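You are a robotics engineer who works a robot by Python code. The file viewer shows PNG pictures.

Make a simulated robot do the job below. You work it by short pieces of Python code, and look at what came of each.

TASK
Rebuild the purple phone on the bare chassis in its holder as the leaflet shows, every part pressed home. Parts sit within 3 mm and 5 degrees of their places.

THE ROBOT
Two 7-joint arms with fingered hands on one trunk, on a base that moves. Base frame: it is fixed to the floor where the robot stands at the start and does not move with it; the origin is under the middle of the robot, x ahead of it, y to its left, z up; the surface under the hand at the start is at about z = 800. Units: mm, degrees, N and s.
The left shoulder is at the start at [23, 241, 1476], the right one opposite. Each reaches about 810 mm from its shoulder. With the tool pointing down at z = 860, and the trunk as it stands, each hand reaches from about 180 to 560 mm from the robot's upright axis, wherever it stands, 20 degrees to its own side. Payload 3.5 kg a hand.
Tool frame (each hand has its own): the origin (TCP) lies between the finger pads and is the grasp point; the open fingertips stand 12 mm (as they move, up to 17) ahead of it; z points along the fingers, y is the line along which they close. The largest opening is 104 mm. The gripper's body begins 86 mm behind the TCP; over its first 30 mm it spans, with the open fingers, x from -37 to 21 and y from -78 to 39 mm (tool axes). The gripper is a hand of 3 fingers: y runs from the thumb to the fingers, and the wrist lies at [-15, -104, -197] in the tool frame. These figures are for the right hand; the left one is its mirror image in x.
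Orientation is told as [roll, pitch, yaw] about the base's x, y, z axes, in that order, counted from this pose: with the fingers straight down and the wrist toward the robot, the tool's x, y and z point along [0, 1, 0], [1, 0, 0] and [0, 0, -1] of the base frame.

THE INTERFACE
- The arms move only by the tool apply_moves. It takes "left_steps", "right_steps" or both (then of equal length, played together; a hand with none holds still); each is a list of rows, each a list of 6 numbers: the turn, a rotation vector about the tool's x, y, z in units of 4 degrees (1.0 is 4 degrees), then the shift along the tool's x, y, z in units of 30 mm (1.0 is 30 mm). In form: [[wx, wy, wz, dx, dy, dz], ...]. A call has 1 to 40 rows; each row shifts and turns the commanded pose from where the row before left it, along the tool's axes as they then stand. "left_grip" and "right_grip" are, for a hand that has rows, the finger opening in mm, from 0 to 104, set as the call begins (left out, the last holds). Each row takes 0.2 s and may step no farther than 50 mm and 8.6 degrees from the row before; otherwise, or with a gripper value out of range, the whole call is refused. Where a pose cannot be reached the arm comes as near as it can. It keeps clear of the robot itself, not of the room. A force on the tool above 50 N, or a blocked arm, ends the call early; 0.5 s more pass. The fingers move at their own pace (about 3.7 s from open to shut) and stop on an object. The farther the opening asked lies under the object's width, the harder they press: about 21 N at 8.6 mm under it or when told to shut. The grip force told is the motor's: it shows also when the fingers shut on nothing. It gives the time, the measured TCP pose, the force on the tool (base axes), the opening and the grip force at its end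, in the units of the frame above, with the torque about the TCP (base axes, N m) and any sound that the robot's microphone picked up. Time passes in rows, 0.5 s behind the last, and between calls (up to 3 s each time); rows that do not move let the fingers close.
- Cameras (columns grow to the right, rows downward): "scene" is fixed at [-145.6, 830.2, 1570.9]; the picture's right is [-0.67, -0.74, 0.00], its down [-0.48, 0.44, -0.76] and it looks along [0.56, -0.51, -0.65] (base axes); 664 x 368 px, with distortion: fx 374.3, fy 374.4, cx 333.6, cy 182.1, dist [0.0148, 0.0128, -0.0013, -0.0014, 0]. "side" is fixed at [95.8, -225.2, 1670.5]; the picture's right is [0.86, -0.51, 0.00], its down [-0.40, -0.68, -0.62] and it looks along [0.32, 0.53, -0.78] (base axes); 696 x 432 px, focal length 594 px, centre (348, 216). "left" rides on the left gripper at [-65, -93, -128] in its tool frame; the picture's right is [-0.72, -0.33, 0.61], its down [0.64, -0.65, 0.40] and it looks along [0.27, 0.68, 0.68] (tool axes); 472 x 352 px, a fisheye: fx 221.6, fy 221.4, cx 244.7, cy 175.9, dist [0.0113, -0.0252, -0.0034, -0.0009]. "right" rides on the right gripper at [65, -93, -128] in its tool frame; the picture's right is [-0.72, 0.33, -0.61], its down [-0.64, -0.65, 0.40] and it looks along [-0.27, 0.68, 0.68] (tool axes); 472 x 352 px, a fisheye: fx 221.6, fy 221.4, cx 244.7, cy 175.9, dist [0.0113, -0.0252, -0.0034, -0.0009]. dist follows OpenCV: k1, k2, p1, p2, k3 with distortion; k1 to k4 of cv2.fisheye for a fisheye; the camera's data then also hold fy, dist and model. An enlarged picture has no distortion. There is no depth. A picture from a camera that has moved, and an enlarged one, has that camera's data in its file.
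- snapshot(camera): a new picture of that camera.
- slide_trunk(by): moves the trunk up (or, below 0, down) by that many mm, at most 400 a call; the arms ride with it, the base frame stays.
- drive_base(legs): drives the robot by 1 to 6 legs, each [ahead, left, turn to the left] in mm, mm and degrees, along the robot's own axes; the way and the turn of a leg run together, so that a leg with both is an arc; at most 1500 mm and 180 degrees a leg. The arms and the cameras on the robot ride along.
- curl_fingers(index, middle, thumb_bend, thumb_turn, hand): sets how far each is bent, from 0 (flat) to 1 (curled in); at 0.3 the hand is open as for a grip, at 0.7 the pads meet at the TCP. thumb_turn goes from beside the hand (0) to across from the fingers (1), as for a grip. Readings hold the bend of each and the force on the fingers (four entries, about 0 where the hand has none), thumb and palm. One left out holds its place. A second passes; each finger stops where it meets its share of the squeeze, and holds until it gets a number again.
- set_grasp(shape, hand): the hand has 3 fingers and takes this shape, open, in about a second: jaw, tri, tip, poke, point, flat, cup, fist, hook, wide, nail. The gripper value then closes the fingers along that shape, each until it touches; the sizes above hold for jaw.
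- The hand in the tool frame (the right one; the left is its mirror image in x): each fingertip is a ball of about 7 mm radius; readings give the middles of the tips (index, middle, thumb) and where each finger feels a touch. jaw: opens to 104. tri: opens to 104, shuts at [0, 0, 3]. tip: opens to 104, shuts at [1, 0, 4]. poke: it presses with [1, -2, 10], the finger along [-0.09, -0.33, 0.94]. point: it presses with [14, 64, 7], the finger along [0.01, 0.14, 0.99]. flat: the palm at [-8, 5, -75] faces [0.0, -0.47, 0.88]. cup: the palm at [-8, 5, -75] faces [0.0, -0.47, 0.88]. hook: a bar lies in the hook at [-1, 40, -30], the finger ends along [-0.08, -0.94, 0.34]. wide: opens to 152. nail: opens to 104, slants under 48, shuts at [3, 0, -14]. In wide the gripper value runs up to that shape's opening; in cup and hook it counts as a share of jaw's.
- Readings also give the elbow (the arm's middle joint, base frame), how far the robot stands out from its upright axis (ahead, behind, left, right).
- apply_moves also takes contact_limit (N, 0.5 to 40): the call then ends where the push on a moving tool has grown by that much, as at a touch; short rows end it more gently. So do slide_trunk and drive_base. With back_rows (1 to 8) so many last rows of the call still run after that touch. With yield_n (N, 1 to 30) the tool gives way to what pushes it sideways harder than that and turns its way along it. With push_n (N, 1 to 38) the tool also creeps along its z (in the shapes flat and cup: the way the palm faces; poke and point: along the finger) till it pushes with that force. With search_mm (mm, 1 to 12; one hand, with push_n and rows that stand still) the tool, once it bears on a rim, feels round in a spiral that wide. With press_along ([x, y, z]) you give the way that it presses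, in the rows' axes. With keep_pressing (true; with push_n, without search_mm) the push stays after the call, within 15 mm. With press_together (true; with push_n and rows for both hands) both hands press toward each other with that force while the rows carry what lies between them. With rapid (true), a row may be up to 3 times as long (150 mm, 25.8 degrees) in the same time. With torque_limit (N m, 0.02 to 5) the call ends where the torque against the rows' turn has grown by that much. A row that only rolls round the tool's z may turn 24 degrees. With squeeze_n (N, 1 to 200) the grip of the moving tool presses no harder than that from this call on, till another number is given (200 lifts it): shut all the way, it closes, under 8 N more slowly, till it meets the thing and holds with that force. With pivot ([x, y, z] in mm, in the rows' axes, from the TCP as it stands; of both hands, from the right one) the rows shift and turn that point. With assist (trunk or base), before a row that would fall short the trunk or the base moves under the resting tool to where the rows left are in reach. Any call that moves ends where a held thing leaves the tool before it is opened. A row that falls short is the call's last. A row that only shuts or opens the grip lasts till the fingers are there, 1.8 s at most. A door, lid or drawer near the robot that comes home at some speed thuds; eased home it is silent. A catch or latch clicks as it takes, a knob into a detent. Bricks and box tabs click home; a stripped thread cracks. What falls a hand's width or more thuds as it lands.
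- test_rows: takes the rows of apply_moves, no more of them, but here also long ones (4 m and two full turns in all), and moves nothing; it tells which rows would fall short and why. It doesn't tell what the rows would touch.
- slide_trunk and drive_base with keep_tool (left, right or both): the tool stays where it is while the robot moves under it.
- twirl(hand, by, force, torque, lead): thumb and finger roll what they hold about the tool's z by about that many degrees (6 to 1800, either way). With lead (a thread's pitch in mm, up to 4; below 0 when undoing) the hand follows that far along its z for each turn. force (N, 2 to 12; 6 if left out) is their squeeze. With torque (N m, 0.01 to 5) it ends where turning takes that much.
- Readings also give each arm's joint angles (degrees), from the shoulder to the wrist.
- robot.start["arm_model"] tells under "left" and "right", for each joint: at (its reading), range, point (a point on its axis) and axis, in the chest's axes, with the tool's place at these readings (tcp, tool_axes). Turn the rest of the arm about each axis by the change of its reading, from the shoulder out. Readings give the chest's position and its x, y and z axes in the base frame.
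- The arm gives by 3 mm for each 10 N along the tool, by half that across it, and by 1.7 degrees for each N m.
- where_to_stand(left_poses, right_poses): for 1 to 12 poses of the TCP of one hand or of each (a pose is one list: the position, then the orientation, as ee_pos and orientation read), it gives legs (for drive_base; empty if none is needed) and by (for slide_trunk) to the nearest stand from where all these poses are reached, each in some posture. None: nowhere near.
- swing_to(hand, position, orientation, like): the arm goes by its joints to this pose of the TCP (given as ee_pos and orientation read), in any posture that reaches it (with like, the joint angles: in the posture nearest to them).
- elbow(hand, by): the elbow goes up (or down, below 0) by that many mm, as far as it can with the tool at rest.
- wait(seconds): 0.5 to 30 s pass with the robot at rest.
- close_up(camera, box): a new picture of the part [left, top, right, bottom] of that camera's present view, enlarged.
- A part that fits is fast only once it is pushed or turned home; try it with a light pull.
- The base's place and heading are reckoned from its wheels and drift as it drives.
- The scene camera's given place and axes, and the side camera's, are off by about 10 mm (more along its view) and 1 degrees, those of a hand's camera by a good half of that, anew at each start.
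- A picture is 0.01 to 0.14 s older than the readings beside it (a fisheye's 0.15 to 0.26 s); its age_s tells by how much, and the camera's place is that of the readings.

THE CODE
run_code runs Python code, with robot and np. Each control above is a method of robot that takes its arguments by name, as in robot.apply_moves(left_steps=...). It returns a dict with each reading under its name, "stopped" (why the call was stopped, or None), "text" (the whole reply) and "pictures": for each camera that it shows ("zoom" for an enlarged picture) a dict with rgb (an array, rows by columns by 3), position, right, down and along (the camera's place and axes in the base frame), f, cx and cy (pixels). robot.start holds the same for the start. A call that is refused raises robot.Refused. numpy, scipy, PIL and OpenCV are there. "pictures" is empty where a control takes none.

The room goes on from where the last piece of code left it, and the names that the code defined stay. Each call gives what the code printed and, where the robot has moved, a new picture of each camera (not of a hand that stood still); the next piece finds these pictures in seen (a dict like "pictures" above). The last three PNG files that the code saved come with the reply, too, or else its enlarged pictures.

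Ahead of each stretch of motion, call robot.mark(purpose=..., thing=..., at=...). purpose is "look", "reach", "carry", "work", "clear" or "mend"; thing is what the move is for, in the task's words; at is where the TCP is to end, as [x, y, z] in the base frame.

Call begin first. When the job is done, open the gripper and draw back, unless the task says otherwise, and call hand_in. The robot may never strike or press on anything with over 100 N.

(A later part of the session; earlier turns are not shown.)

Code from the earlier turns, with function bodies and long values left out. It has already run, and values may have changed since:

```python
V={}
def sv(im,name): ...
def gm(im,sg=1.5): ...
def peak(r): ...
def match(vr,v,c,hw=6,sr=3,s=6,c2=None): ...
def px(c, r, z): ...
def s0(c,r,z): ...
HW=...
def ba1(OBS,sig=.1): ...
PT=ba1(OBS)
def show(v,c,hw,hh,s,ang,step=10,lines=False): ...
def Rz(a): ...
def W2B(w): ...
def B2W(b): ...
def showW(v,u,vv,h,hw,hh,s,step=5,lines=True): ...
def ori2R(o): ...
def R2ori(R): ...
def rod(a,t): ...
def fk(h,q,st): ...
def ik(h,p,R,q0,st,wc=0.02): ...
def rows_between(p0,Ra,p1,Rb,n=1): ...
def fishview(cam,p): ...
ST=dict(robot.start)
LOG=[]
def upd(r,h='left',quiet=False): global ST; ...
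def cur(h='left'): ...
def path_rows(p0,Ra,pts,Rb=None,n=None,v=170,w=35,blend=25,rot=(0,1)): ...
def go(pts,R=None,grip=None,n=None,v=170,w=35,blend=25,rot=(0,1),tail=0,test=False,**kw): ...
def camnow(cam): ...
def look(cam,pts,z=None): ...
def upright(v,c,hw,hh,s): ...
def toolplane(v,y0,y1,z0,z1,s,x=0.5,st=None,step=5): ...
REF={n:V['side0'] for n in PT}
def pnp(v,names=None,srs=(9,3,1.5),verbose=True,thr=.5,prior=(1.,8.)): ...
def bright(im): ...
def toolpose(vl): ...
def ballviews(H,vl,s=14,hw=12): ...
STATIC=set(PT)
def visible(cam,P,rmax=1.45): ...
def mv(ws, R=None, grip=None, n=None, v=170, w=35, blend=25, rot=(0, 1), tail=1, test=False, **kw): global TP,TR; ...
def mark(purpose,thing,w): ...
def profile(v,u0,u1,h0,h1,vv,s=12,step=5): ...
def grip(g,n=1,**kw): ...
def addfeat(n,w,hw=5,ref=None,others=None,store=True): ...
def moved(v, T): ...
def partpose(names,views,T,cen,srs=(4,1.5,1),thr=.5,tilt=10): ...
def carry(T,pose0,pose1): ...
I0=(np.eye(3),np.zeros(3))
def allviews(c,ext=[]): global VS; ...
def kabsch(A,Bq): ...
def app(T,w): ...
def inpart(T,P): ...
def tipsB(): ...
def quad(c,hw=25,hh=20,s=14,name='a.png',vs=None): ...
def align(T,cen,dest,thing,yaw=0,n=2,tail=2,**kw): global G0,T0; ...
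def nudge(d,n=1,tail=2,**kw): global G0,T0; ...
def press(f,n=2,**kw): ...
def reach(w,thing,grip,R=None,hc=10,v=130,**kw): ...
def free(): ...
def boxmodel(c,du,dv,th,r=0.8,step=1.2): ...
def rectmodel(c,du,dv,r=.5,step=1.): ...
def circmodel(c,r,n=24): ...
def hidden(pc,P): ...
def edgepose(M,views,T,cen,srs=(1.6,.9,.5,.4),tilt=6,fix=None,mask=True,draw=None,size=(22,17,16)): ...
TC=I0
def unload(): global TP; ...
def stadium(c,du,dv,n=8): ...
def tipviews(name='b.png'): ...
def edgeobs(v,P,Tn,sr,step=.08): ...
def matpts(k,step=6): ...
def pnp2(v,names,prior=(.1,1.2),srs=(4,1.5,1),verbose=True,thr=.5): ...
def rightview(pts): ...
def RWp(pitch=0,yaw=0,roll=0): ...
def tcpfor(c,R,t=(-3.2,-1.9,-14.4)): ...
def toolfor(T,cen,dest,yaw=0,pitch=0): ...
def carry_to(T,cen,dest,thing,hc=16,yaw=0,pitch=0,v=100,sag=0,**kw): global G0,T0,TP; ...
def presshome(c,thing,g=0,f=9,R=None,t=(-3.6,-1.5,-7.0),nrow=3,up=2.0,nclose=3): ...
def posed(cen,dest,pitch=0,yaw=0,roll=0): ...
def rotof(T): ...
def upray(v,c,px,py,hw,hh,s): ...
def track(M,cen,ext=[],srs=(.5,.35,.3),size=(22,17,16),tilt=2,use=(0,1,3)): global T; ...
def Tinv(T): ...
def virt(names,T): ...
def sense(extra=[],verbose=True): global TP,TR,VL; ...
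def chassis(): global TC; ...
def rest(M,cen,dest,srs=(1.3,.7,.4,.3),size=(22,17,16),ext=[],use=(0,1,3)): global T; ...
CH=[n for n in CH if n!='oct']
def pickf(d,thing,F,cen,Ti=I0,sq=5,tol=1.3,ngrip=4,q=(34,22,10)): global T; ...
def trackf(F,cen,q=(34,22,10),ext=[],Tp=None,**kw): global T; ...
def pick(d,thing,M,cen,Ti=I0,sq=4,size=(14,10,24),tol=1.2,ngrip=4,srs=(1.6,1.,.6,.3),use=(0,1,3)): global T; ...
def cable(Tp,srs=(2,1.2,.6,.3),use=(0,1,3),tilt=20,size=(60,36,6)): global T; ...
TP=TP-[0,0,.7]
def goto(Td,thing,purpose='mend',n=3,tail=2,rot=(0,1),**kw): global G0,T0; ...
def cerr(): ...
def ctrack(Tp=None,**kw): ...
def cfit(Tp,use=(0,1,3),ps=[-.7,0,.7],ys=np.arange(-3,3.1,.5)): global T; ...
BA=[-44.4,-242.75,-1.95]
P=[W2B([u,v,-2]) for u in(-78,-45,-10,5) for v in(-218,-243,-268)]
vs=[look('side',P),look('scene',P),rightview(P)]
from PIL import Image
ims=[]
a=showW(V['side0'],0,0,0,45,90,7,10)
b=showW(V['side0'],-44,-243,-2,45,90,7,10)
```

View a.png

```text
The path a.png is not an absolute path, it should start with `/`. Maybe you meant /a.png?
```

```python
sv(np.vstack(ims),'a.png')
import os; print(os.getcwd())
seenk=set()
for l in LOG:
    k=(l.get('left_shape'),round(l['left_finger_gap']/3))
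    if k not in seenk and l['left_finger_gap']>25:
        seenk.add(k); print(l['time_s'],l.get('left_shape'),l['left_finger_gap'],l['left_fingertips'],l['left_finger forces'])
print(ST['text'])
```

```text
/workdir/runs/start0
0.9 nail 103.3 [[-0.6, 57.9, 3.2], [8.8, -3.6, -41.3], [-0.5, -58.5, 1.5]] [0.0, 0.0, 0.0, 0.0, 0.1, 0.0]
4.8 nail 51.9 [[0.6, 33.3, -11.4], [9.0, -3.8, -46.9], [0.4, -33.8, -12.0]] [0.0, 0.0, 0.0, 0.0, 0.0, 0.0]
9.0 nail 43.8 [[-1.3, 29.2, -13.6], [9.0, -3.8, -46.9], [-1.4, -30.0, -15.0]] [0.1, 0.1, 0.0, 0.0, 0.0, 0.0]
11.6 nail 40.3 [[-1.6, 27.1, -14.1], [8.5, -3.6, -53.3], [0.0, -28.5, -15.5]] [6.1, 0.0, 0.1, 0.0, 6.1, 0.0]
13.0 nail 26.5 [[-2.4, 18.9, -13.9], [9.0, -4.3, -48.8], [-2.1, -22.0, -14.6]] [0.0, 0.0, 0.0, 0.0, 0.1, 0.0]
15.3 jaw 92.4 [[-5.9, 55.1, 4.3], [11.8, 50.5, 5.2], [-1.0, -56.9, 2.3]] [0.0, 0.0, 0.0, 0.0, 0.0, 0.1]
17.6 jaw 53.3 [[-5.6, 33.8, 3.2], [11.3, 33.5, 4.0], [0.4, -34.1, 3.0]] [0.1, 0.1, 0.0, 0.0, 0.0, 0.0]
21.8 jaw 39.6 [[-5.9, 27.0, 4.3], [10.4, 25.8, 3.8], [0.2, -29.0, 2.9]] [3.7, 1.2, 0.0, 0.0, 5.3, 0.1]
23.3 jaw 30.9 [[-6.4, 20.5, 3.8], [12.3, 21.7, 3.9], [0.1, -22.3, 2.8]] [1.9, 0.2, 0.0, 0.1, 1.5, 0.0]
25.6 jaw 34.3 [[-5.9, 23.3, 4.5], [11.5, 23.7, 3.3], [0.0, -23.3, 2.8]] [3.6, 0.1, 0.0, 0.0, 0.9, 0.0]
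27.6 nail 92.4 [[0.3, 56.1, 3.4], [7.9, -4.0, -44.8], [-1.6, -57.1, 2.4]] [0.0, 0.0, 0.0, 0.0, 0.0, 0.1]
31.8 nail 47.6 [[-0.5, 30.4, -14.1], [8.5, -4.4, -47.4], [-0.9, -31.8, -14.6]] [0.1, 0.1, 0.0, 0.0, 0.0, 0.1]
34.8 nail 40.8 [[-2.0, 26.5, -14.0], [9.3, -4.0, -54.5], [-1.6, -28.2, -14.8]] [4.0, 0.0, 0.1, 0.1, 4.8, 0.1]
37.7 nail 37.5 [[-0.6, 26.4, -13.9], [8.4, -2.7, -54.3], [-2.4, -26.9, -14.7]] [6.3, 0.1, 0.1, 0.1, 5.8, 0.0]
51.0 nail 29.2 [[-1.9, 20.9, -13.6], [9.4, -3.2, -46.2], [-2.3, -21.1, -15.4]] [0.0, 0.0, 0.0, 0.0, 0.1, 0.0]
182.2 nail 25.4 [[-2.0, 20.0, -12.3], [9.2, -3.9, -50.0], [-1.6, -21.4, -14.5]] [0.0, 0.0, 0.1, 0.1, 0.1, 0.0]
time_s: 216.3
left_ee_pos: [286.9, 324.3, 809.6]
left_orientation: [-0.3, -3.2, -74.6]
left_force: [-0.9, 0.2, 10.3]
left_mean force: [-1.84, -0.93, 8.05]
left_ft_torque: [0.02, 0.09, 0.02]
left_finger_gap: 0.0
left_grip_force: 3.0
left_shape: nail
left_bend: [0.77, 0.97, 0.5, 1.0]
left_finger forces: [9.0, 0.0, 0.1, 0.1, 0.1, 0.2]
left_fingertips: [[-3.4, 3.3, -13.3], [9.3, -3.9, -53.3], [-3.0, -7.6, -16.1]]
left_touch: [[-6.2, 3.8, -10.2], -, -]
left_joint angles: [21.5, 68.6, -67.5, 90.8, 122.8, -31.7, -96.2]
left_elbow: [91.1, 513.4, 1200.4]
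right_ee_pos: [476.4, -57.5, 917.6]
right_orientation: [0.0, -35.0, 84.7]
right_force: [-0.1, 0.6, 0.3]
right_mean force: [-0.05, -0.21, 0.18]
right_ft_torque: [-0.03, 0.0, -0.01]
right_finger_gap: 103.8
right_grip_force: 0.1
right_shape: jaw
right_bend: [0.3, 0.3, 0.3, 0.97]
right_finger forces: [0.1, 0.1, 0.0, 0.0, 0.0, 0.0]
right_fingertips: [[6.0, 58.1, 3.4], [-10.6, 58.6, 3.8], [-0.1, -59.0, 1.5]]
right_joint angles: [61.3, 29.5, -97.6, 58.5, -7.3, 47.0, 60.7]
right_elbow: [271.2, -361.7, 1177.3]
left joints allow a turn about the tool's z of: [200.0, -30.0]
trunk travel left (down, up): [-421.0, 333.0]
robot x, y, heading: [-2.5, 2.4, 0.3]
stands out: [528.0, 240.0, 576.0, 432.0]
chest position: [18.6, -0.6, 1327.9]
chest axes: [[0.9987, 0.0001, -0.0506], [0.0, 1.0, 0.0004], [0.0506, -0.0004, 0.9987]]
heard: snap
at 216 s; pictures: a.png
```

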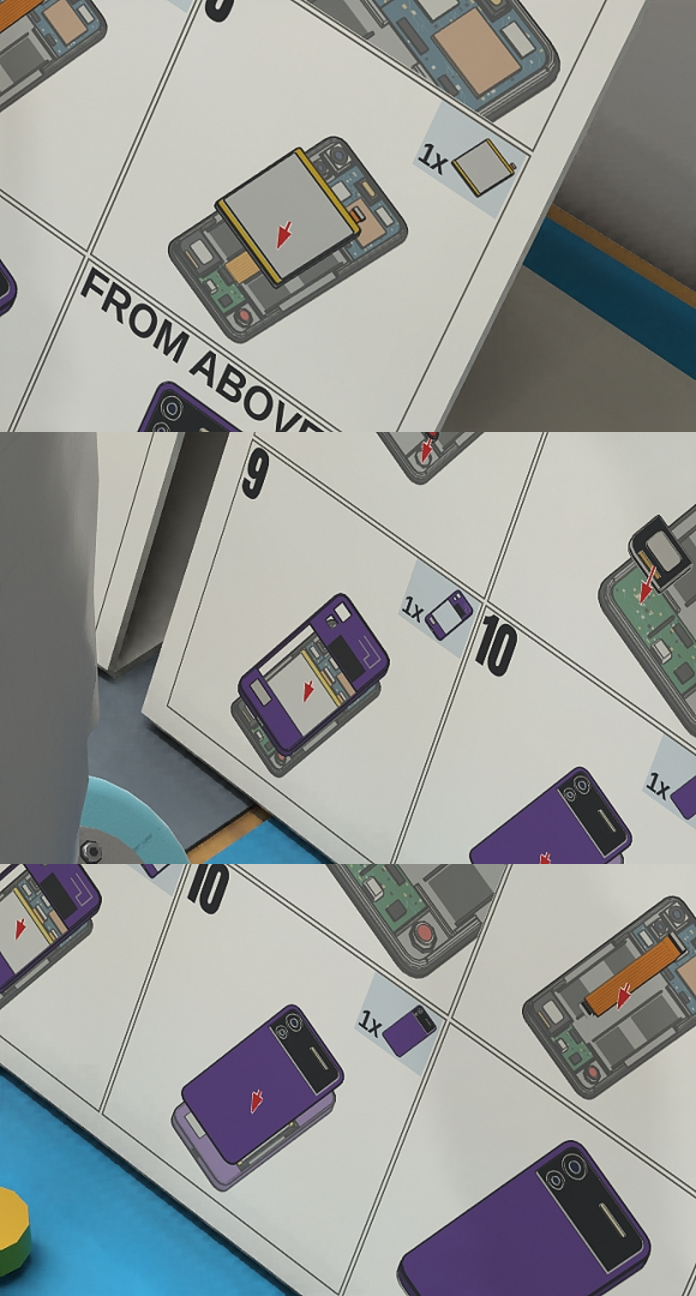

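```python
unload()
R90=RWp(0,-90,0); BA=np.array([-44.4,-242.75,-1.95])
w=B2W(TP); print(w)
g=np.array([-45.4,-242.6,17.])
mark('reach','battery',g)
mv([w+[0,0,26],g+[0,0,1]],R90,v=170,blend=18,rot=(.1,.9),tail=0,test=True)
r=mv([w+[0,0,26],g],R90,v=170,blend=18,rot=(.1,.9),tail=0,grip=40)
r=upd(robot.set_grasp(shape='jaw',hand='left'))
allviews(BA); quad(BA,60,45,6)
```

```text
[-10.12  -3.73 -12.  ]
12 every row is in reach
left fingertips at the last pose, as now bent (base frame): [[318.0, 83.0, 849.0], [328.0, 93.0, 888.0], [316.0, 94.0, 851.0]]
t 219.2 pos [321.7, 85.1, 832.9] W [ -47.14 -239.59   15.2 ] ori [0.2, 0.3, -73.6] F [0.2, 0.2, 0.6] gap 41.0 gf 0.0 ff [0.0, 0.0, 0.1, 0.0, 0.0, 0.1] tips [[-1.1, 27.5, -14.7], [8.3, -4.0, -46.8], [-1.4, -28.3, -16.0]] stopped None ["left joints allow a turn about the tool's z of: [200.0, -110.0]"]
t 220.1 pos [322.1, 85.8, 833.3] W [ -46.56 -239.03   15.6 ] ori [0.2, 0.3, -73.6] F [-1.1, -0.3, -0.4] gap 101.1 gf 0.0 ff [0.0, 0.1, 0.0, 0.0, 0.0, 0.0] tips [[-5.7, 58.1, 3.7], [10.4, 51.9, 5.7], [-1.8, -58.6, 2.7]] stopped None []
left pts 5 / 5 edges 43 / 43 dp [ 0.94  1.88 -1.24] drot [ 0.21 -0.15  0.09]
true W [ -46.11 -241.29   14.41] ori [  0.21   0.26 -90.09] off [ 1.08 -2.03 -1.19]
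at 220 s; pictures: scene, left, side, a.png
```

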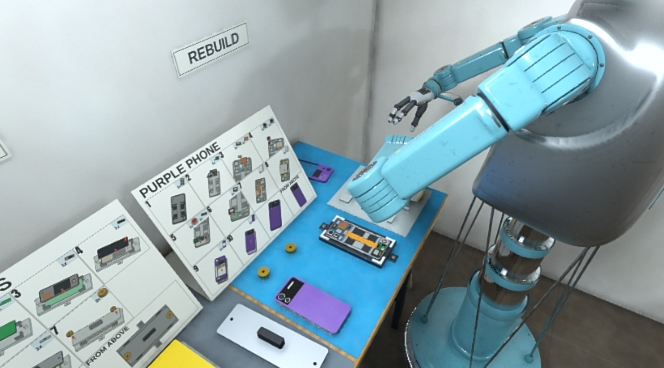

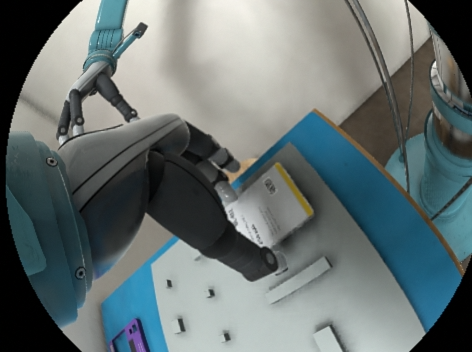

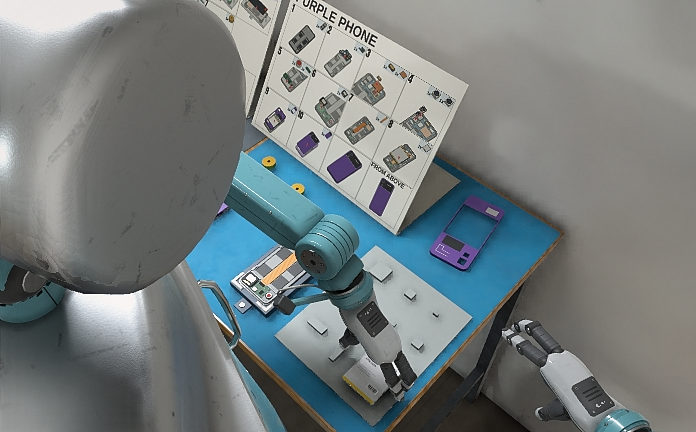

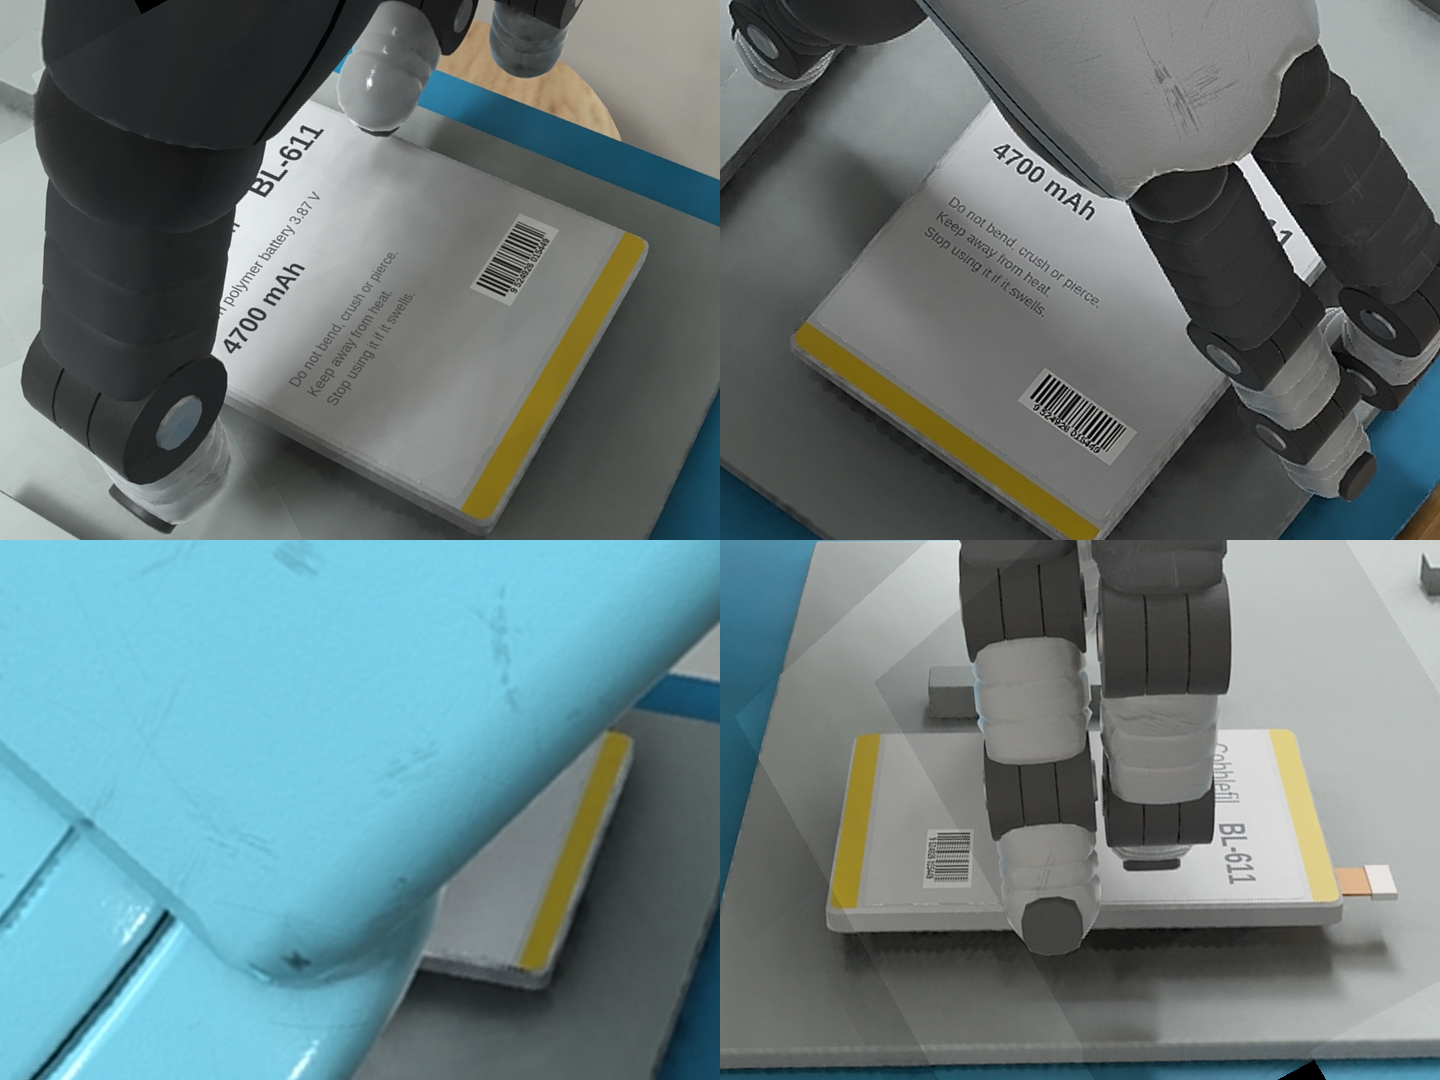

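```python
upd(robot.wait(seconds=.5)); allviews(BA)
chassis()
P=[W2B([u,v,0]) for u in (-65,-10,55) for v in (-20,20)]
V['scene7']=look('scene',P); V['side7']=look('side',P); V['right7']=rightview(P); TC7=TC
sv(np.hstack([showW(moved(V[k],TC),0,0,0.4,45,90,6,10) for k in ('side7','scene7','right7')]),'a.png')
```

```text
t 220.6 pos [322.1, 85.8, 833.3] W [ -46.56 -239.03   15.6 ] ori [0.2, 0.3, -73.6] F [-0.2, 0.3, 1.0] gap 103.6 gf 0.1 ff [0.0, 0.0, 0.0, 0.0, 0.1, 0.0] tips [[-5.7, 58.1, 3.7], [11.3, 59.0, 4.3], [0.3, -59.9, 2.2]] stopped None ['left_mean force: [0.3, 0.19, -0.08]', 'right_mean force: [-0.05, 0.05, 0.35]']
left pts 3 / 4 edges 46 / 46 dp [ 0.97  2.02 -1.09] drot [ 0.18 -0.13  0.09]
true W [ -46.11 -241.22   14.57] ori [  0.17   0.24 -90.08] off [ 1.05 -1.97 -1.02]
part centre W [ 0.48  0.15 -0.02] rot(u,v,z) [ 0.02 -0.   -0.06] {'side': [12, 13], 'scene': [16, 16], 'left': [0, 0], 'right': [1, 1]}
at 221 s; pictures: scene, side, a.png
```

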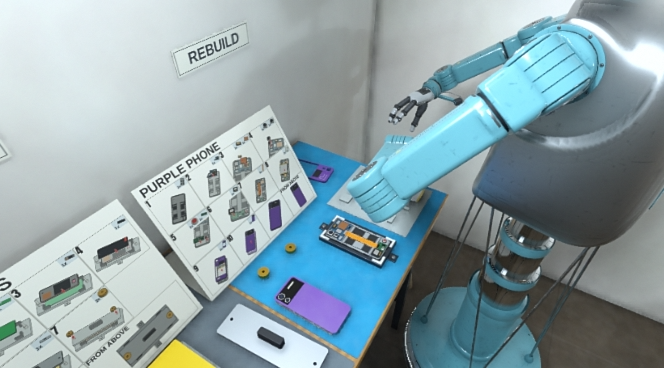

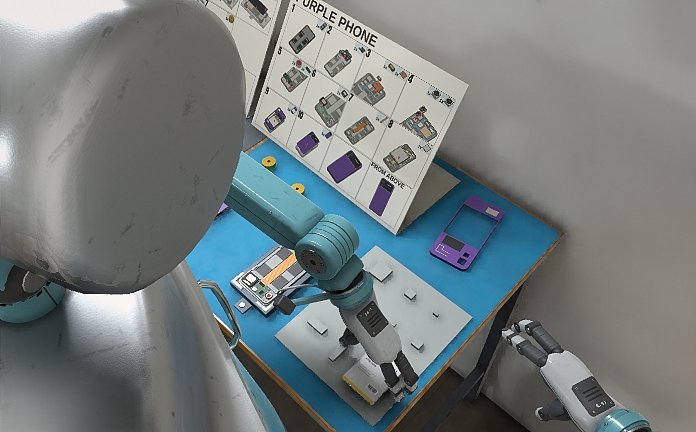

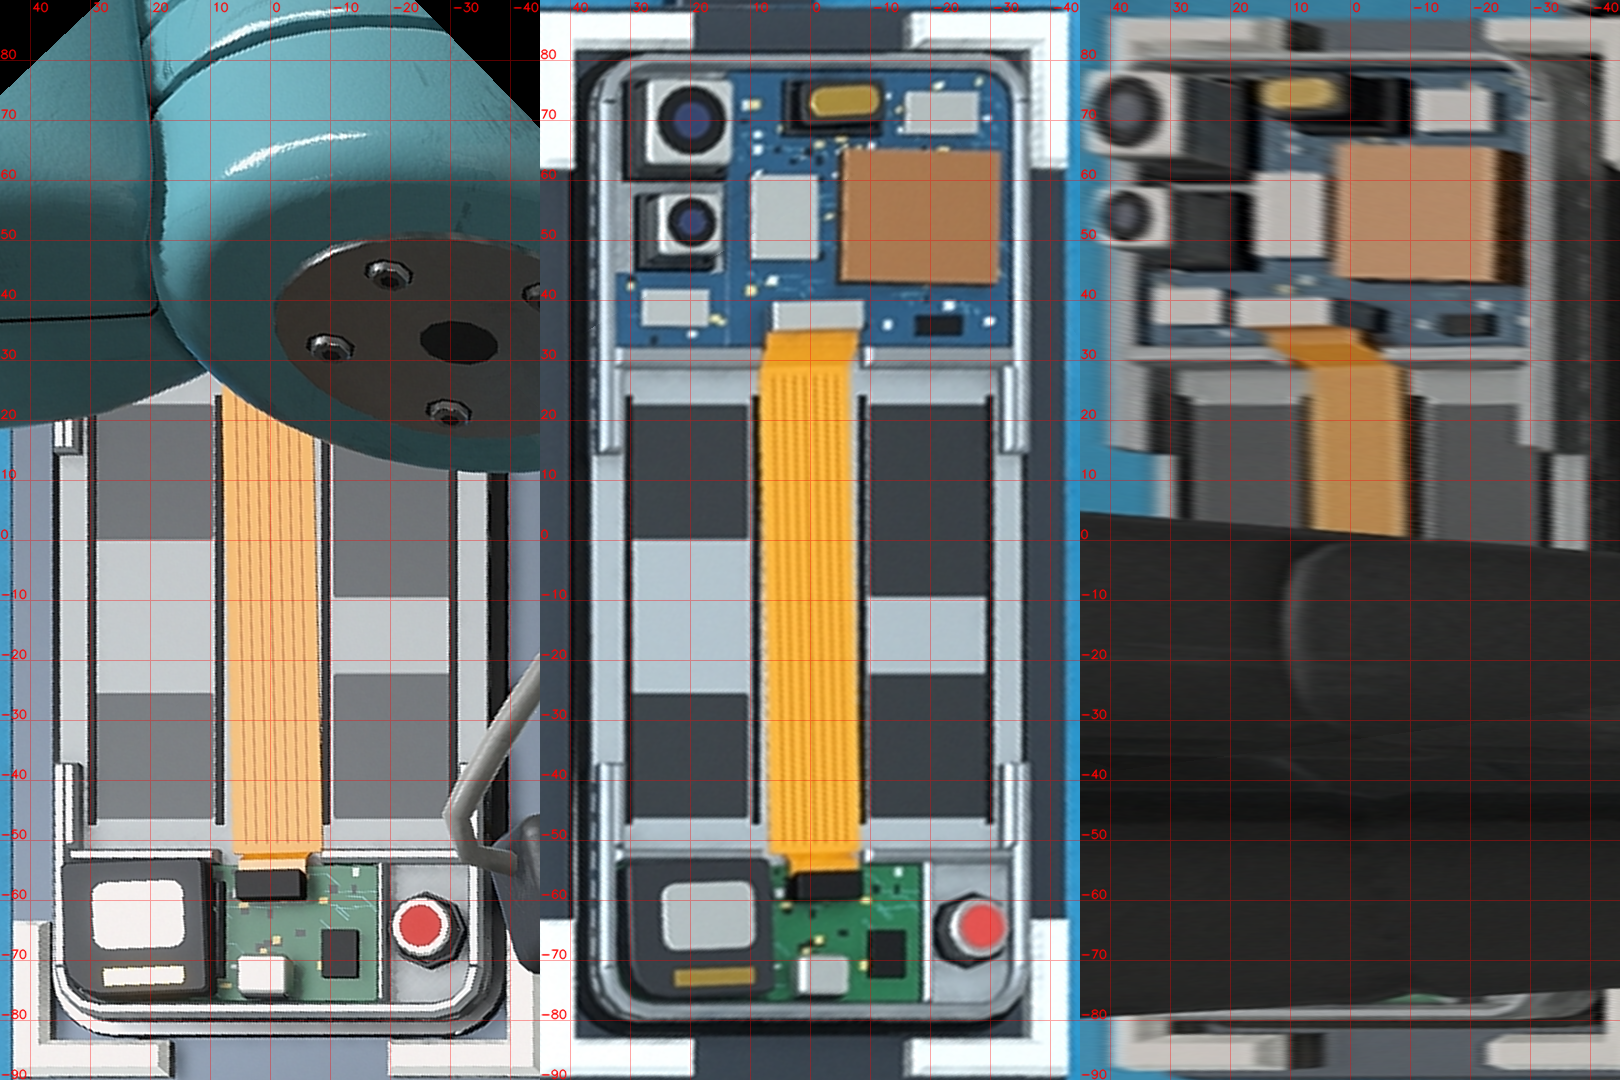

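```python
s7,c7=moved(V['side7'],TC7),moved(V['scene7'],TC7)
CH2=[]
for n,w,hw in [('e0',(-69,-11.6,.9),5),('e1',(-67,16,3.8),4),('e2',(-65,-26.5,3),4),('e3',(-56.5,-13,.37),3),('e4',(-66,-1,.37),3),('e5',(-58,27,3.8),4)]:
    r=addfeat(n,w,hw,s7,[c7]); print(n,r)
    if r: CH2.append(n)
for n,w,hw in [('e6',(43,8,.37),3),('e7',(37,-13,.37),2.5),('e8',(70,8,.37),4),('e9',(37.5,-28,.37),3),('e10',(66,0,.37),3)]:
    PT[n]=W2B(w); HW[n]=hw; REF[n]=c7; CH2.append(n)
CH0=list(CH); CH=CH0+CH2
BF=['b1','b2','b3','b4']
for n,w,hw in [('b5',(-50.5,-224,-1.95),6),('b6',(-50.5,-243,-1.95),6),('b7',(-66,-250.5,-1.95),5),('b8',(-66,-266,-1.95),5),('b9',(-31,-247,-1.95),6)]:
    PT[n]=W2B(w); HW[n]=hw; REF[n]=V['side0']; BF.append(n)
T=partpose(BF,VS,I0,BA)
g=np.array([-45.6,-242.6,1.0]); w=B2W(TP)
mark('reach','battery',g-[0,0,1.5])
r=mv([w+(g-w)*[1,1,.3],g],R90,grip=72,n=5,blend=4,tail=2)
allviews(BA); print(B2W(tipsB())); quad(BA,60,45,6)
```

```text
e0 (array([-69.08, -11.74,   1.15]), 2)
e1 (array([-67.14,  15.76,   4.22]), 2)
e2 (array([-64.98, -26.46,   2.93]), 2)
e3 (array([-56.63, -13.21,   0.76]), 2)
e4 (array([-66.1 ,  -1.17,   0.69]), 2)
e5 (array([-58.08,  26.86,   4.04]), 2)
part centre W [ -44.33 -242.76   -1.92] rot(u,v,z) [ 0.18  0.03 -0.04] {'side': [4, 4], 'scene': [0, 0], 'left': [6, 7], 'right': [5, 5]}
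t 222.4 pos [320.6, 85.7, 819.6] W [ -48.03 -238.7     1.9 ] ori [0.2, 0.3, -73.6] F [-0.3, -0.3, -0.3] gap 72.4 gf 0.0 ff [0.1, 0.0, 0.0, 0.0, 0.0, 0.0] tips [[-6.0, 42.9, 4.3], [11.4, 43.1, 4.2], [-0.6, -43.0, 2.9]] stopped None ['left_mean force: [-0.04, -0.47, -0.02]', 'right_mean force: [0.16, -0.06, 0.02]', "left joints allow a turn about the tool's z of: [190.0, -110.0]"]
left pts 4 / 4 edges 42 / 42 dp [1.   1.86 0.05] drot [ 0.03 -0.03 -0.01]
true W [ -46.55 -240.56    1.86] ori [  0.2    0.18 -90.1 ] off [ 1.95 -1.36 -0.04]
[[ -52.61 -283.43   -2.6 ]
 [ -35.21 -283.67   -2.44]
 [ -47.07 -197.55   -0.91]]
at 222 s; pictures: scene, left, side, a.png
```

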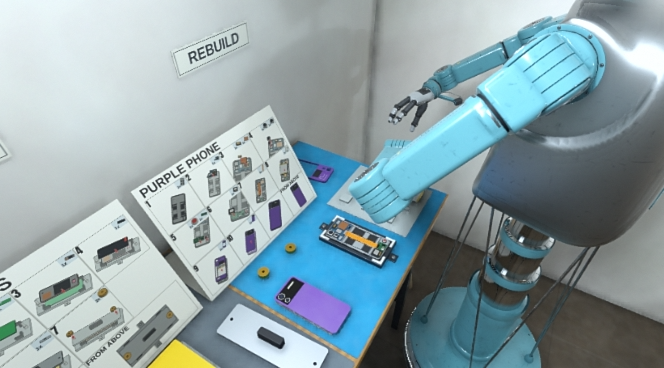

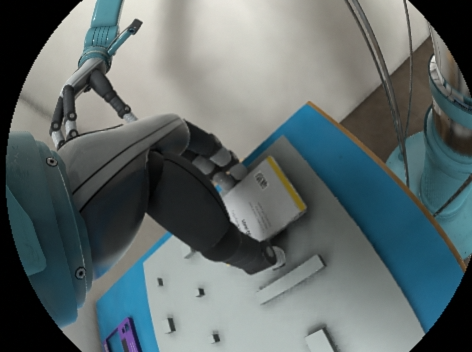

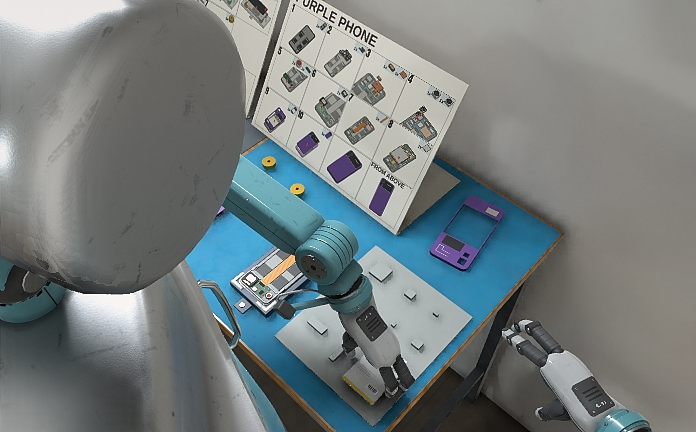

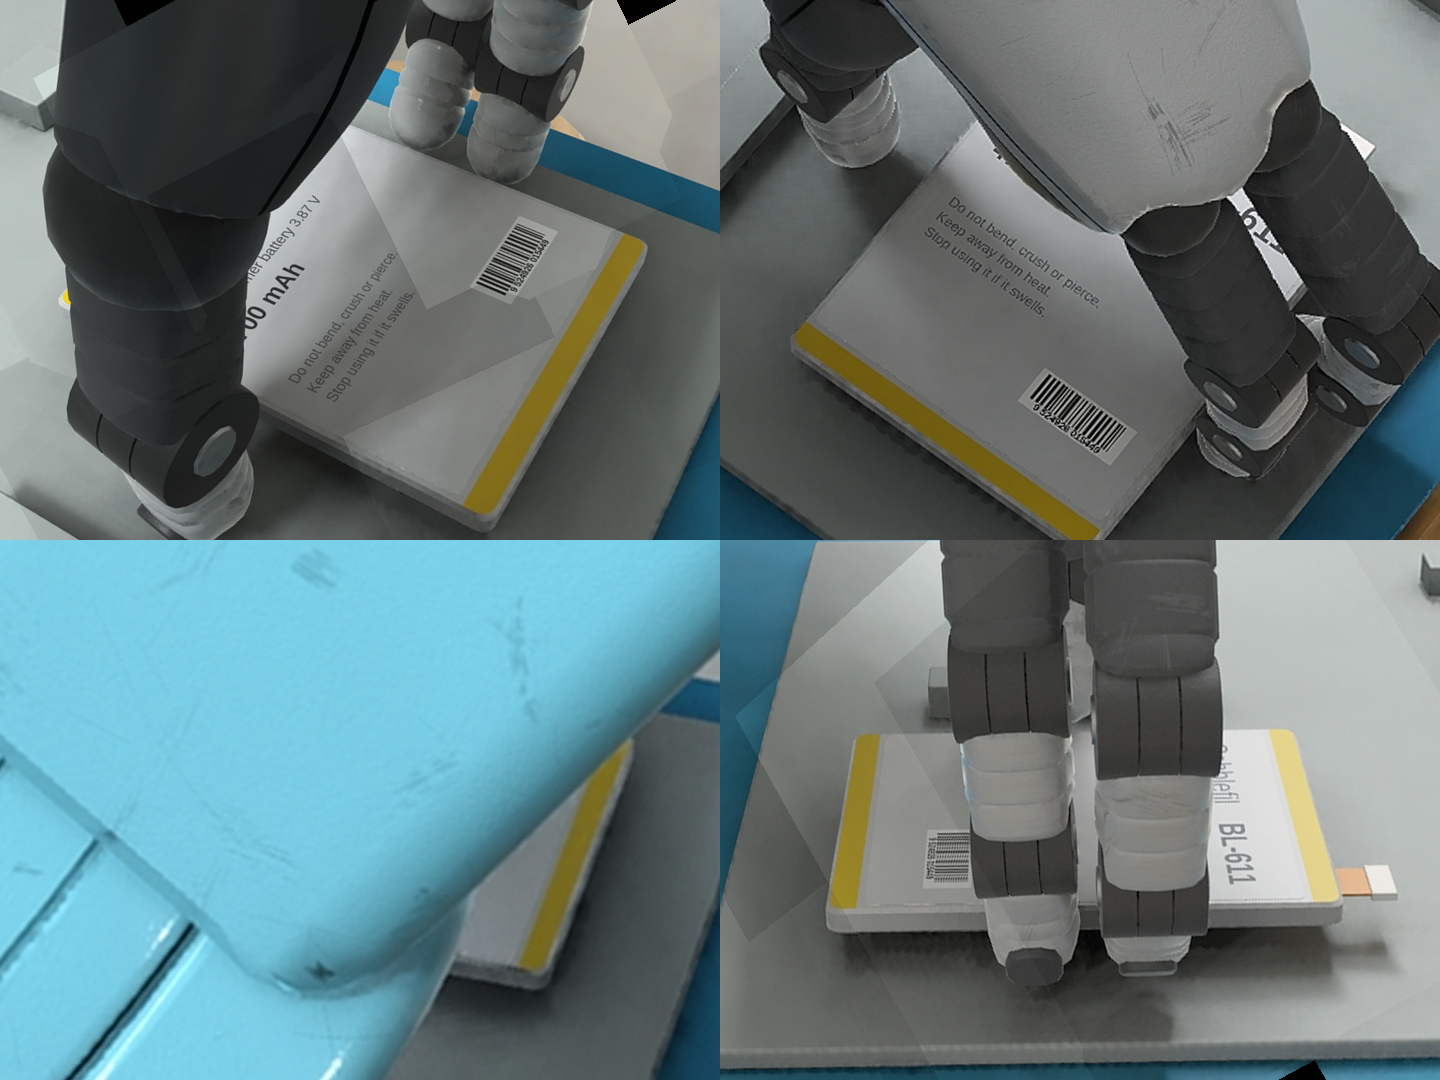

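```python
RB=RWp(-.8,-90,0); w=B2W(TP); g=w+[1.4,-2.1,-2.6]
mark('reach','battery',g)
r=mv([g],RB,n=2,tail=2)
sense([W2B(BA)]); tb=B2W(tipsB()); print(tb)
if free() and abs(tb[:,2].mean()+4.2)<.9 and abs(B2W(TP)[1]+242.7)<1.6:
    for n in ['b1','b2','b3','b4']: STATIC.discard(n)
    grip(0,5,squeeze_n=8)
    allviews(BA,[B2W(PT[n]) for n in BF]); T=partpose(BF,VS,I0,BA); print(inpart(T,tipsB())); quad(BA,60,45,6)
```

```text
t 223.3 pos [324.0, 84.5, 818.2] W [ -45.11 -240.82    0.5 ] ori [-0.3, -1.2, -73.1] F [0.2, 0.8, 0.7] gap 73.2 gf 0.1 ff [0.0, 0.1, 0.1, 0.1, 0.0, 0.0] tips [[-6.0, 42.9, 4.3], [11.4, 43.1, 4.2], [-0.6, -44.4, 3.3]] stopped None ['left_mean force: [-0.25, 0.07, -0.25]', 'right_mean force: [-0.03, -0.1, -0.17]', "left joints allow a turn about the tool's z of: [200.0, -110.0]"]
left pts 4 / 4 edges 43 / 43 dp [ 0.97  2.42 -0.54] drot [ 0.2  -0.15  0.11]
true W [ -43.79 -243.42   -0.83] ori [ -0.2   -1.11 -89.56] off [ 2.01 -2.11 -1.33]
[[ -49.47 -286.44   -4.28]
 [ -32.07 -286.51   -4.23]
 [ -44.75 -199.1    -4.98]]
t 225.3 pos [323.9, 84.7, 817.9] W [ -45.15 -240.6     0.2 ] ori [-0.3, -1.1, -73.1] F [0.3, -0.1, -0.7] gap 57.5 gf 7.8 ff [4.0, 3.3, 0.0, 0.0, 7.4, 0.0] tips [[-5.5, 35.8, 4.3], [10.6, 35.7, 4.0], [-0.8, -38.2, 3.0]] stopped None ['left_mean force: [-0.05, -0.21, 0.1]', 'left_touch: [[-6.0, 31.0, 4.2], [11.7, 30.2, 4.3], [0.1, -32.0, 2.6]]', 'right_mean force: [-0.09, 0.03, -0.02]', "left joints allow a turn about the tool's z of: [200.0, -110.0]"]
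left pts 1 / 2 edges 42 / 42 dp [ 1.    2.59 -0.36] drot [ 0.21 -0.12  0.09]
true W [ -43.8  -243.07   -0.98] ori [ -0.23  -1.05 -89.57] off [ 2.   -1.97 -1.18]
part centre W [ -44.6  -241.42   -1.84] rot(u,v,z) [0.19 0.37 1.08] {'side': [4, 4], 'scene': [0, 0], 'left': [7, 7], 'right': [4, 4]}
[[ -49.54 -280.23   -4.62]
 [ -33.44 -280.31   -4.28]
 [ -43.99 -206.28   -4.9 ]]
at 225 s; pictures: scene, left, side, a.png
```

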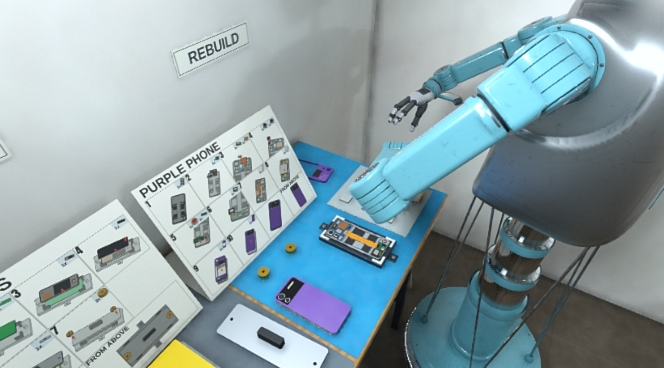

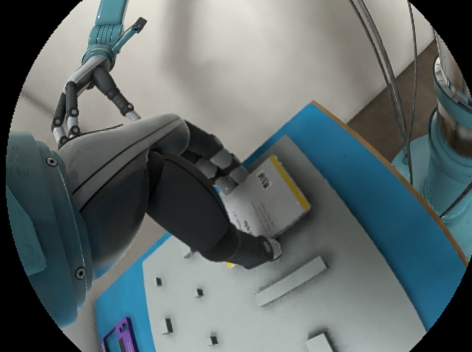

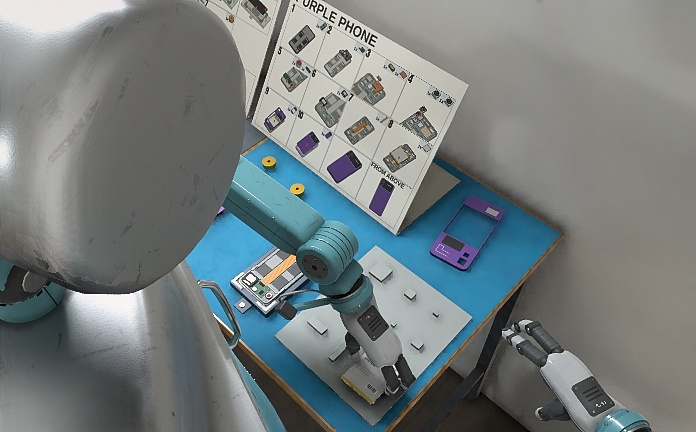

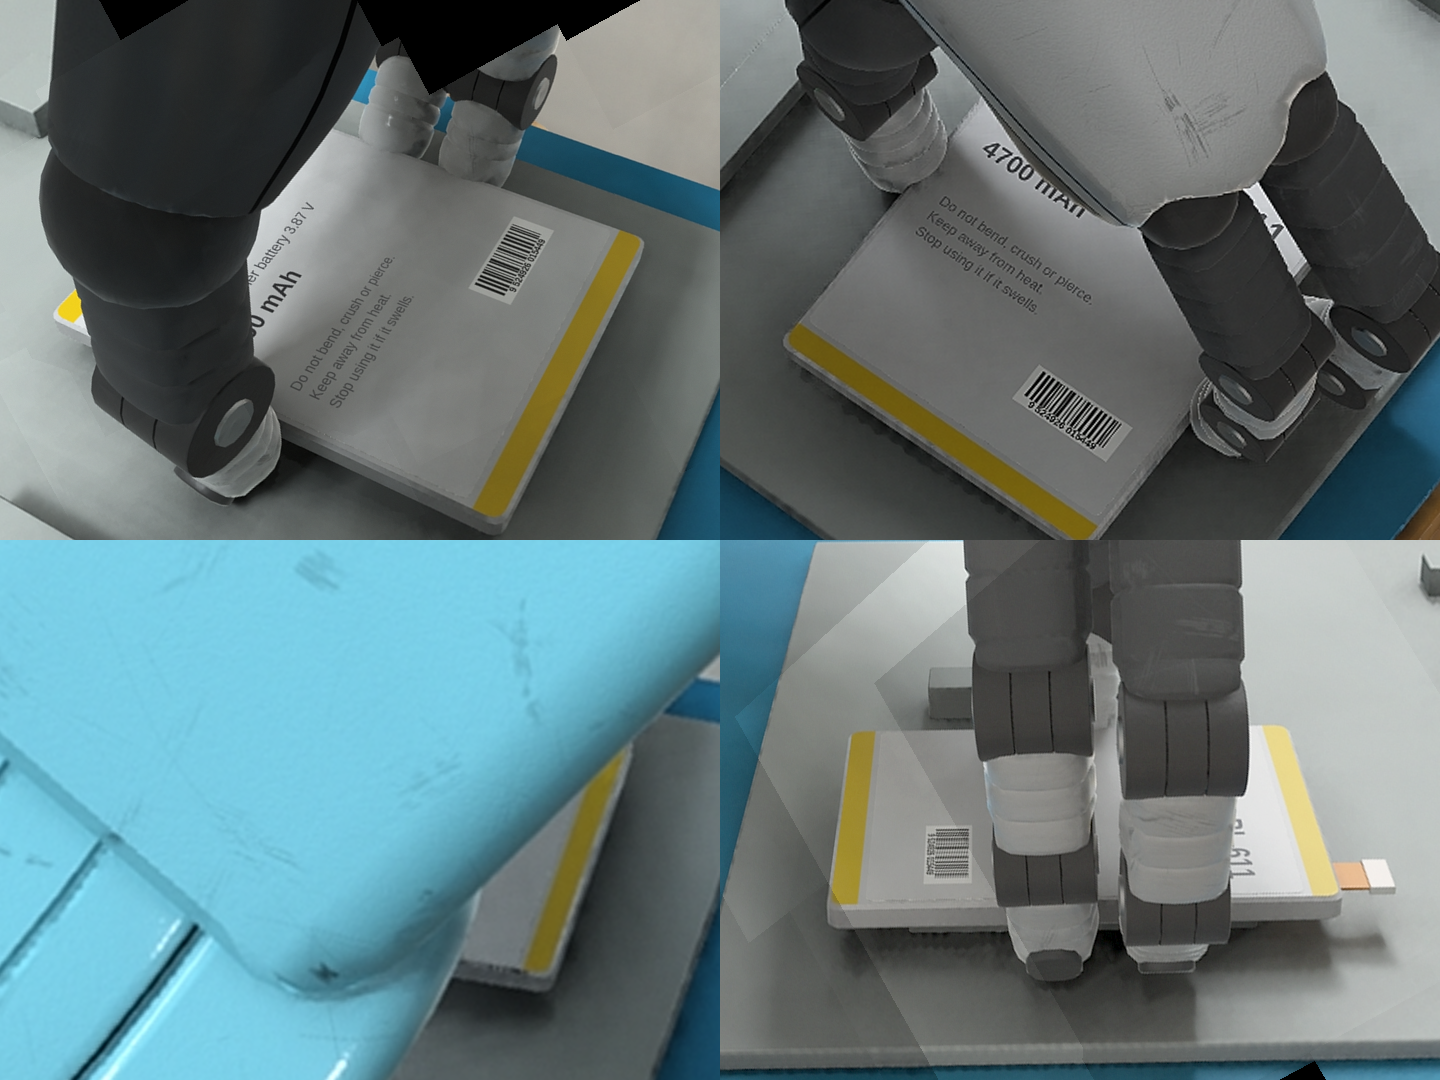

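```python
SB=app(TC,[-11.2,-.25,5.8]); print(SB)
CH=list(CH2)
r=carry_to(T,BA,np.r_[SB[:2],14.],'battery',hc=24,v=130)
c=trackf(BF,BA,q=(66,50,5.5)); print(c-SB)
```

```text
[-10.72  -0.09   5.78]
t 228.8 pos [287.0, 326.4, 833.3] W [-11.36   1.55  15.6 ] ori [0.0, -1.1, -74.2] F [-0.2, -0.3, -0.9] gap 57.7 gf 7.6 ff [4.2, 3.3, 0.1, 0.0, 7.4, 0.1] tips [[-5.5, 35.8, 4.3], [10.6, 35.7, 4.0], [-0.3, -38.2, 3.1]] stopped None ['left_mean force: [-0.4, -0.5, -1.32]', 'left_touch: [[-5.7, 30.4, 4.3], [11.1, 30.1, 4.2], [0.4, -31.5, 2.9]]', 'right_mean force: [-0.72, -0.24, 0.14]', "left joints allow a turn about the tool's z of: [200.0, -20.0]"]
left pts 14 / 15 edges 18 / 19 dp [3.12 0.7  0.57] drot [ 0.13 -0.11 -0.03]
true W [-9.88 -2.18 16.89] ori [ -0.07  -1.2  -90.6 ] off [ 2.49 -3.15  1.29]
pred [-10.65  -0.52  16.02]
part centre W [-10.38  -0.47  15.8 ] rot(u,v,z) [-0.26  0.18 -0.35] {'side': [6, 6], 'scene': [0, 0], 'left': [7, 7], 'right': [0, 0]}
tips in part [[ -49.55 -280.3    -4.58]
 [ -44.01 -206.32   -4.59]]
[ 0.34 -0.38 10.02]
at 229 s; pictures: scene, left, side, a.png
```

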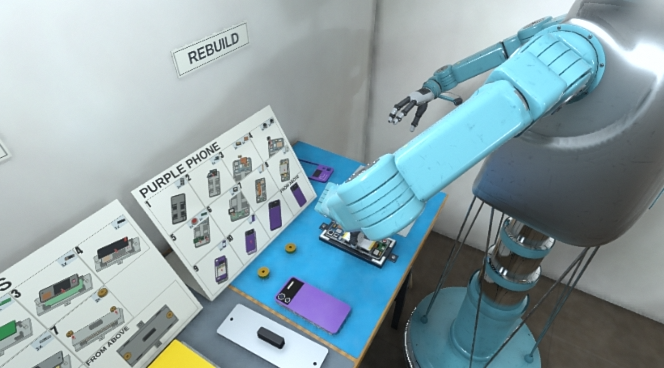

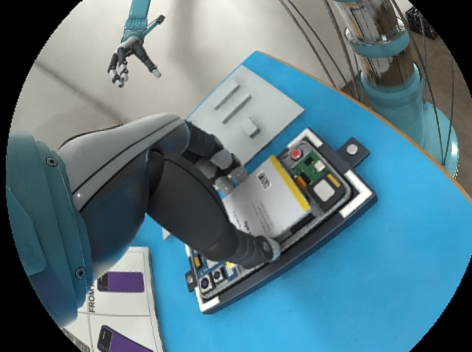

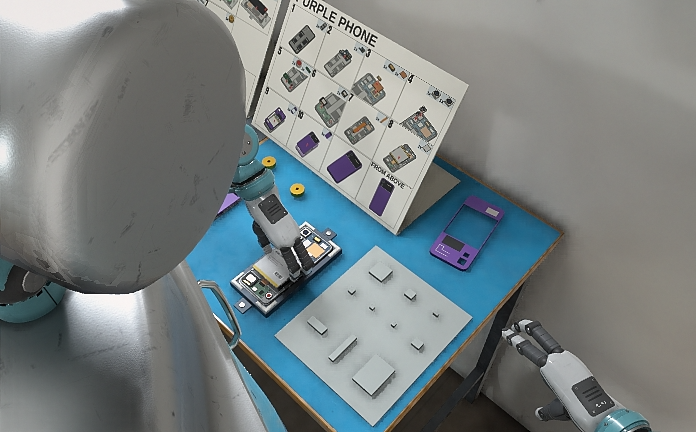

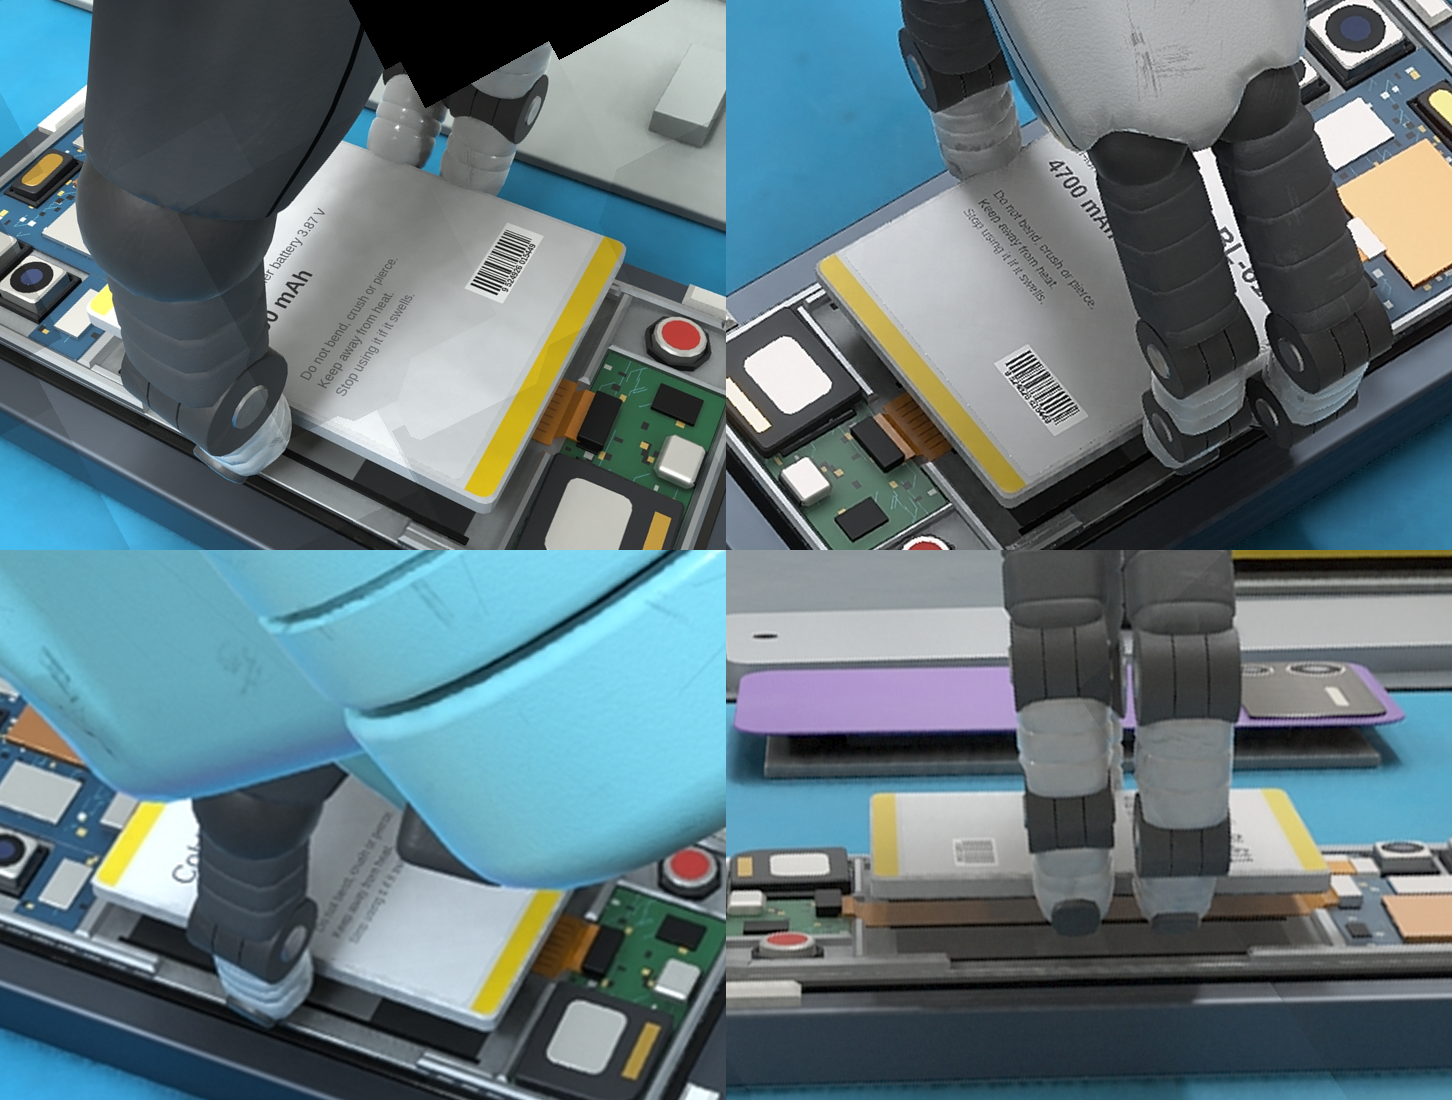

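```python
TC=partpose(CH,[VS[0],look('side',[PT[n] for n in CH]),look('scene',[PT[n] for n in CH])],TC,[0,0,0],srs=(2,1),tilt=.01)
SB=app(TC,[-11.2,-.25,5.8]); SB[2]=5.8; print(SB)
r=goto(posed(BA,np.r_[SB[:2],8.2]),'battery','carry',n=4,contact_limit=2.5)
c=trackf(BF,BA,q=(66,50,5.5)); print(c-SB)
```

```text
part centre W [0.44 0.15 0.06] rot(u,v,z) [ 0.02 -0.   -0.06] {'side': [6, 9], 'scene': [9, 9], 'left': [8, 8], 'right': [0, 0]}
[-10.76  -0.09   5.8 ]
t 230.2 pos [287.4, 325.9, 827.9] W [-11.12   0.96  10.2 ] ori [0.4, -0.9, -74.2] F [0.7, 0.2, 1.3] gap 57.5 gf 7.2 ff [4.2, 3.3, 0.1, 0.0, 9.0, 0.0] tips [[-5.5, 35.8, 4.3], [10.6, 35.7, 4.0], [-0.3, -38.2, 3.1]] stopped None ['left_mean force: [0.22, -0.1, 0.77]', 'left_touch: [[-5.7, 30.7, 4.4], [11.1, 29.7, 4.4], [-0.8, -33.1, 3.8]]', 'right_mean force: [-0.06, -0.02, 0.02]', "left joints allow a turn about the tool's z of: [200.0, -20.0]"]
left pts 14 / 15 edges 17 / 17 dp [1.83 0.39 0.04] drot [ 0.06 -0.11 -0.11]
true W [-9.89 -2.64  9.36] ori [  0.36  -0.8  -90.65] off [ 2.21 -3.09 -0.84]
pred [-10.38  -0.92   8.27]
part centre W [-10.18  -1.18   7.96] rot(u,v,z) [ 0.11 -0.03 -0.49] {'side': [6, 6], 'scene': [1, 1], 'left': [7, 7], 'right': [1, 1]}
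tips in part [[ -49.67 -280.05   -4.31]
 [ -44.27 -206.05   -4.25]]
[ 0.58 -1.09  2.16]
at 230 s; pictures: scene, left, side, a.png
```

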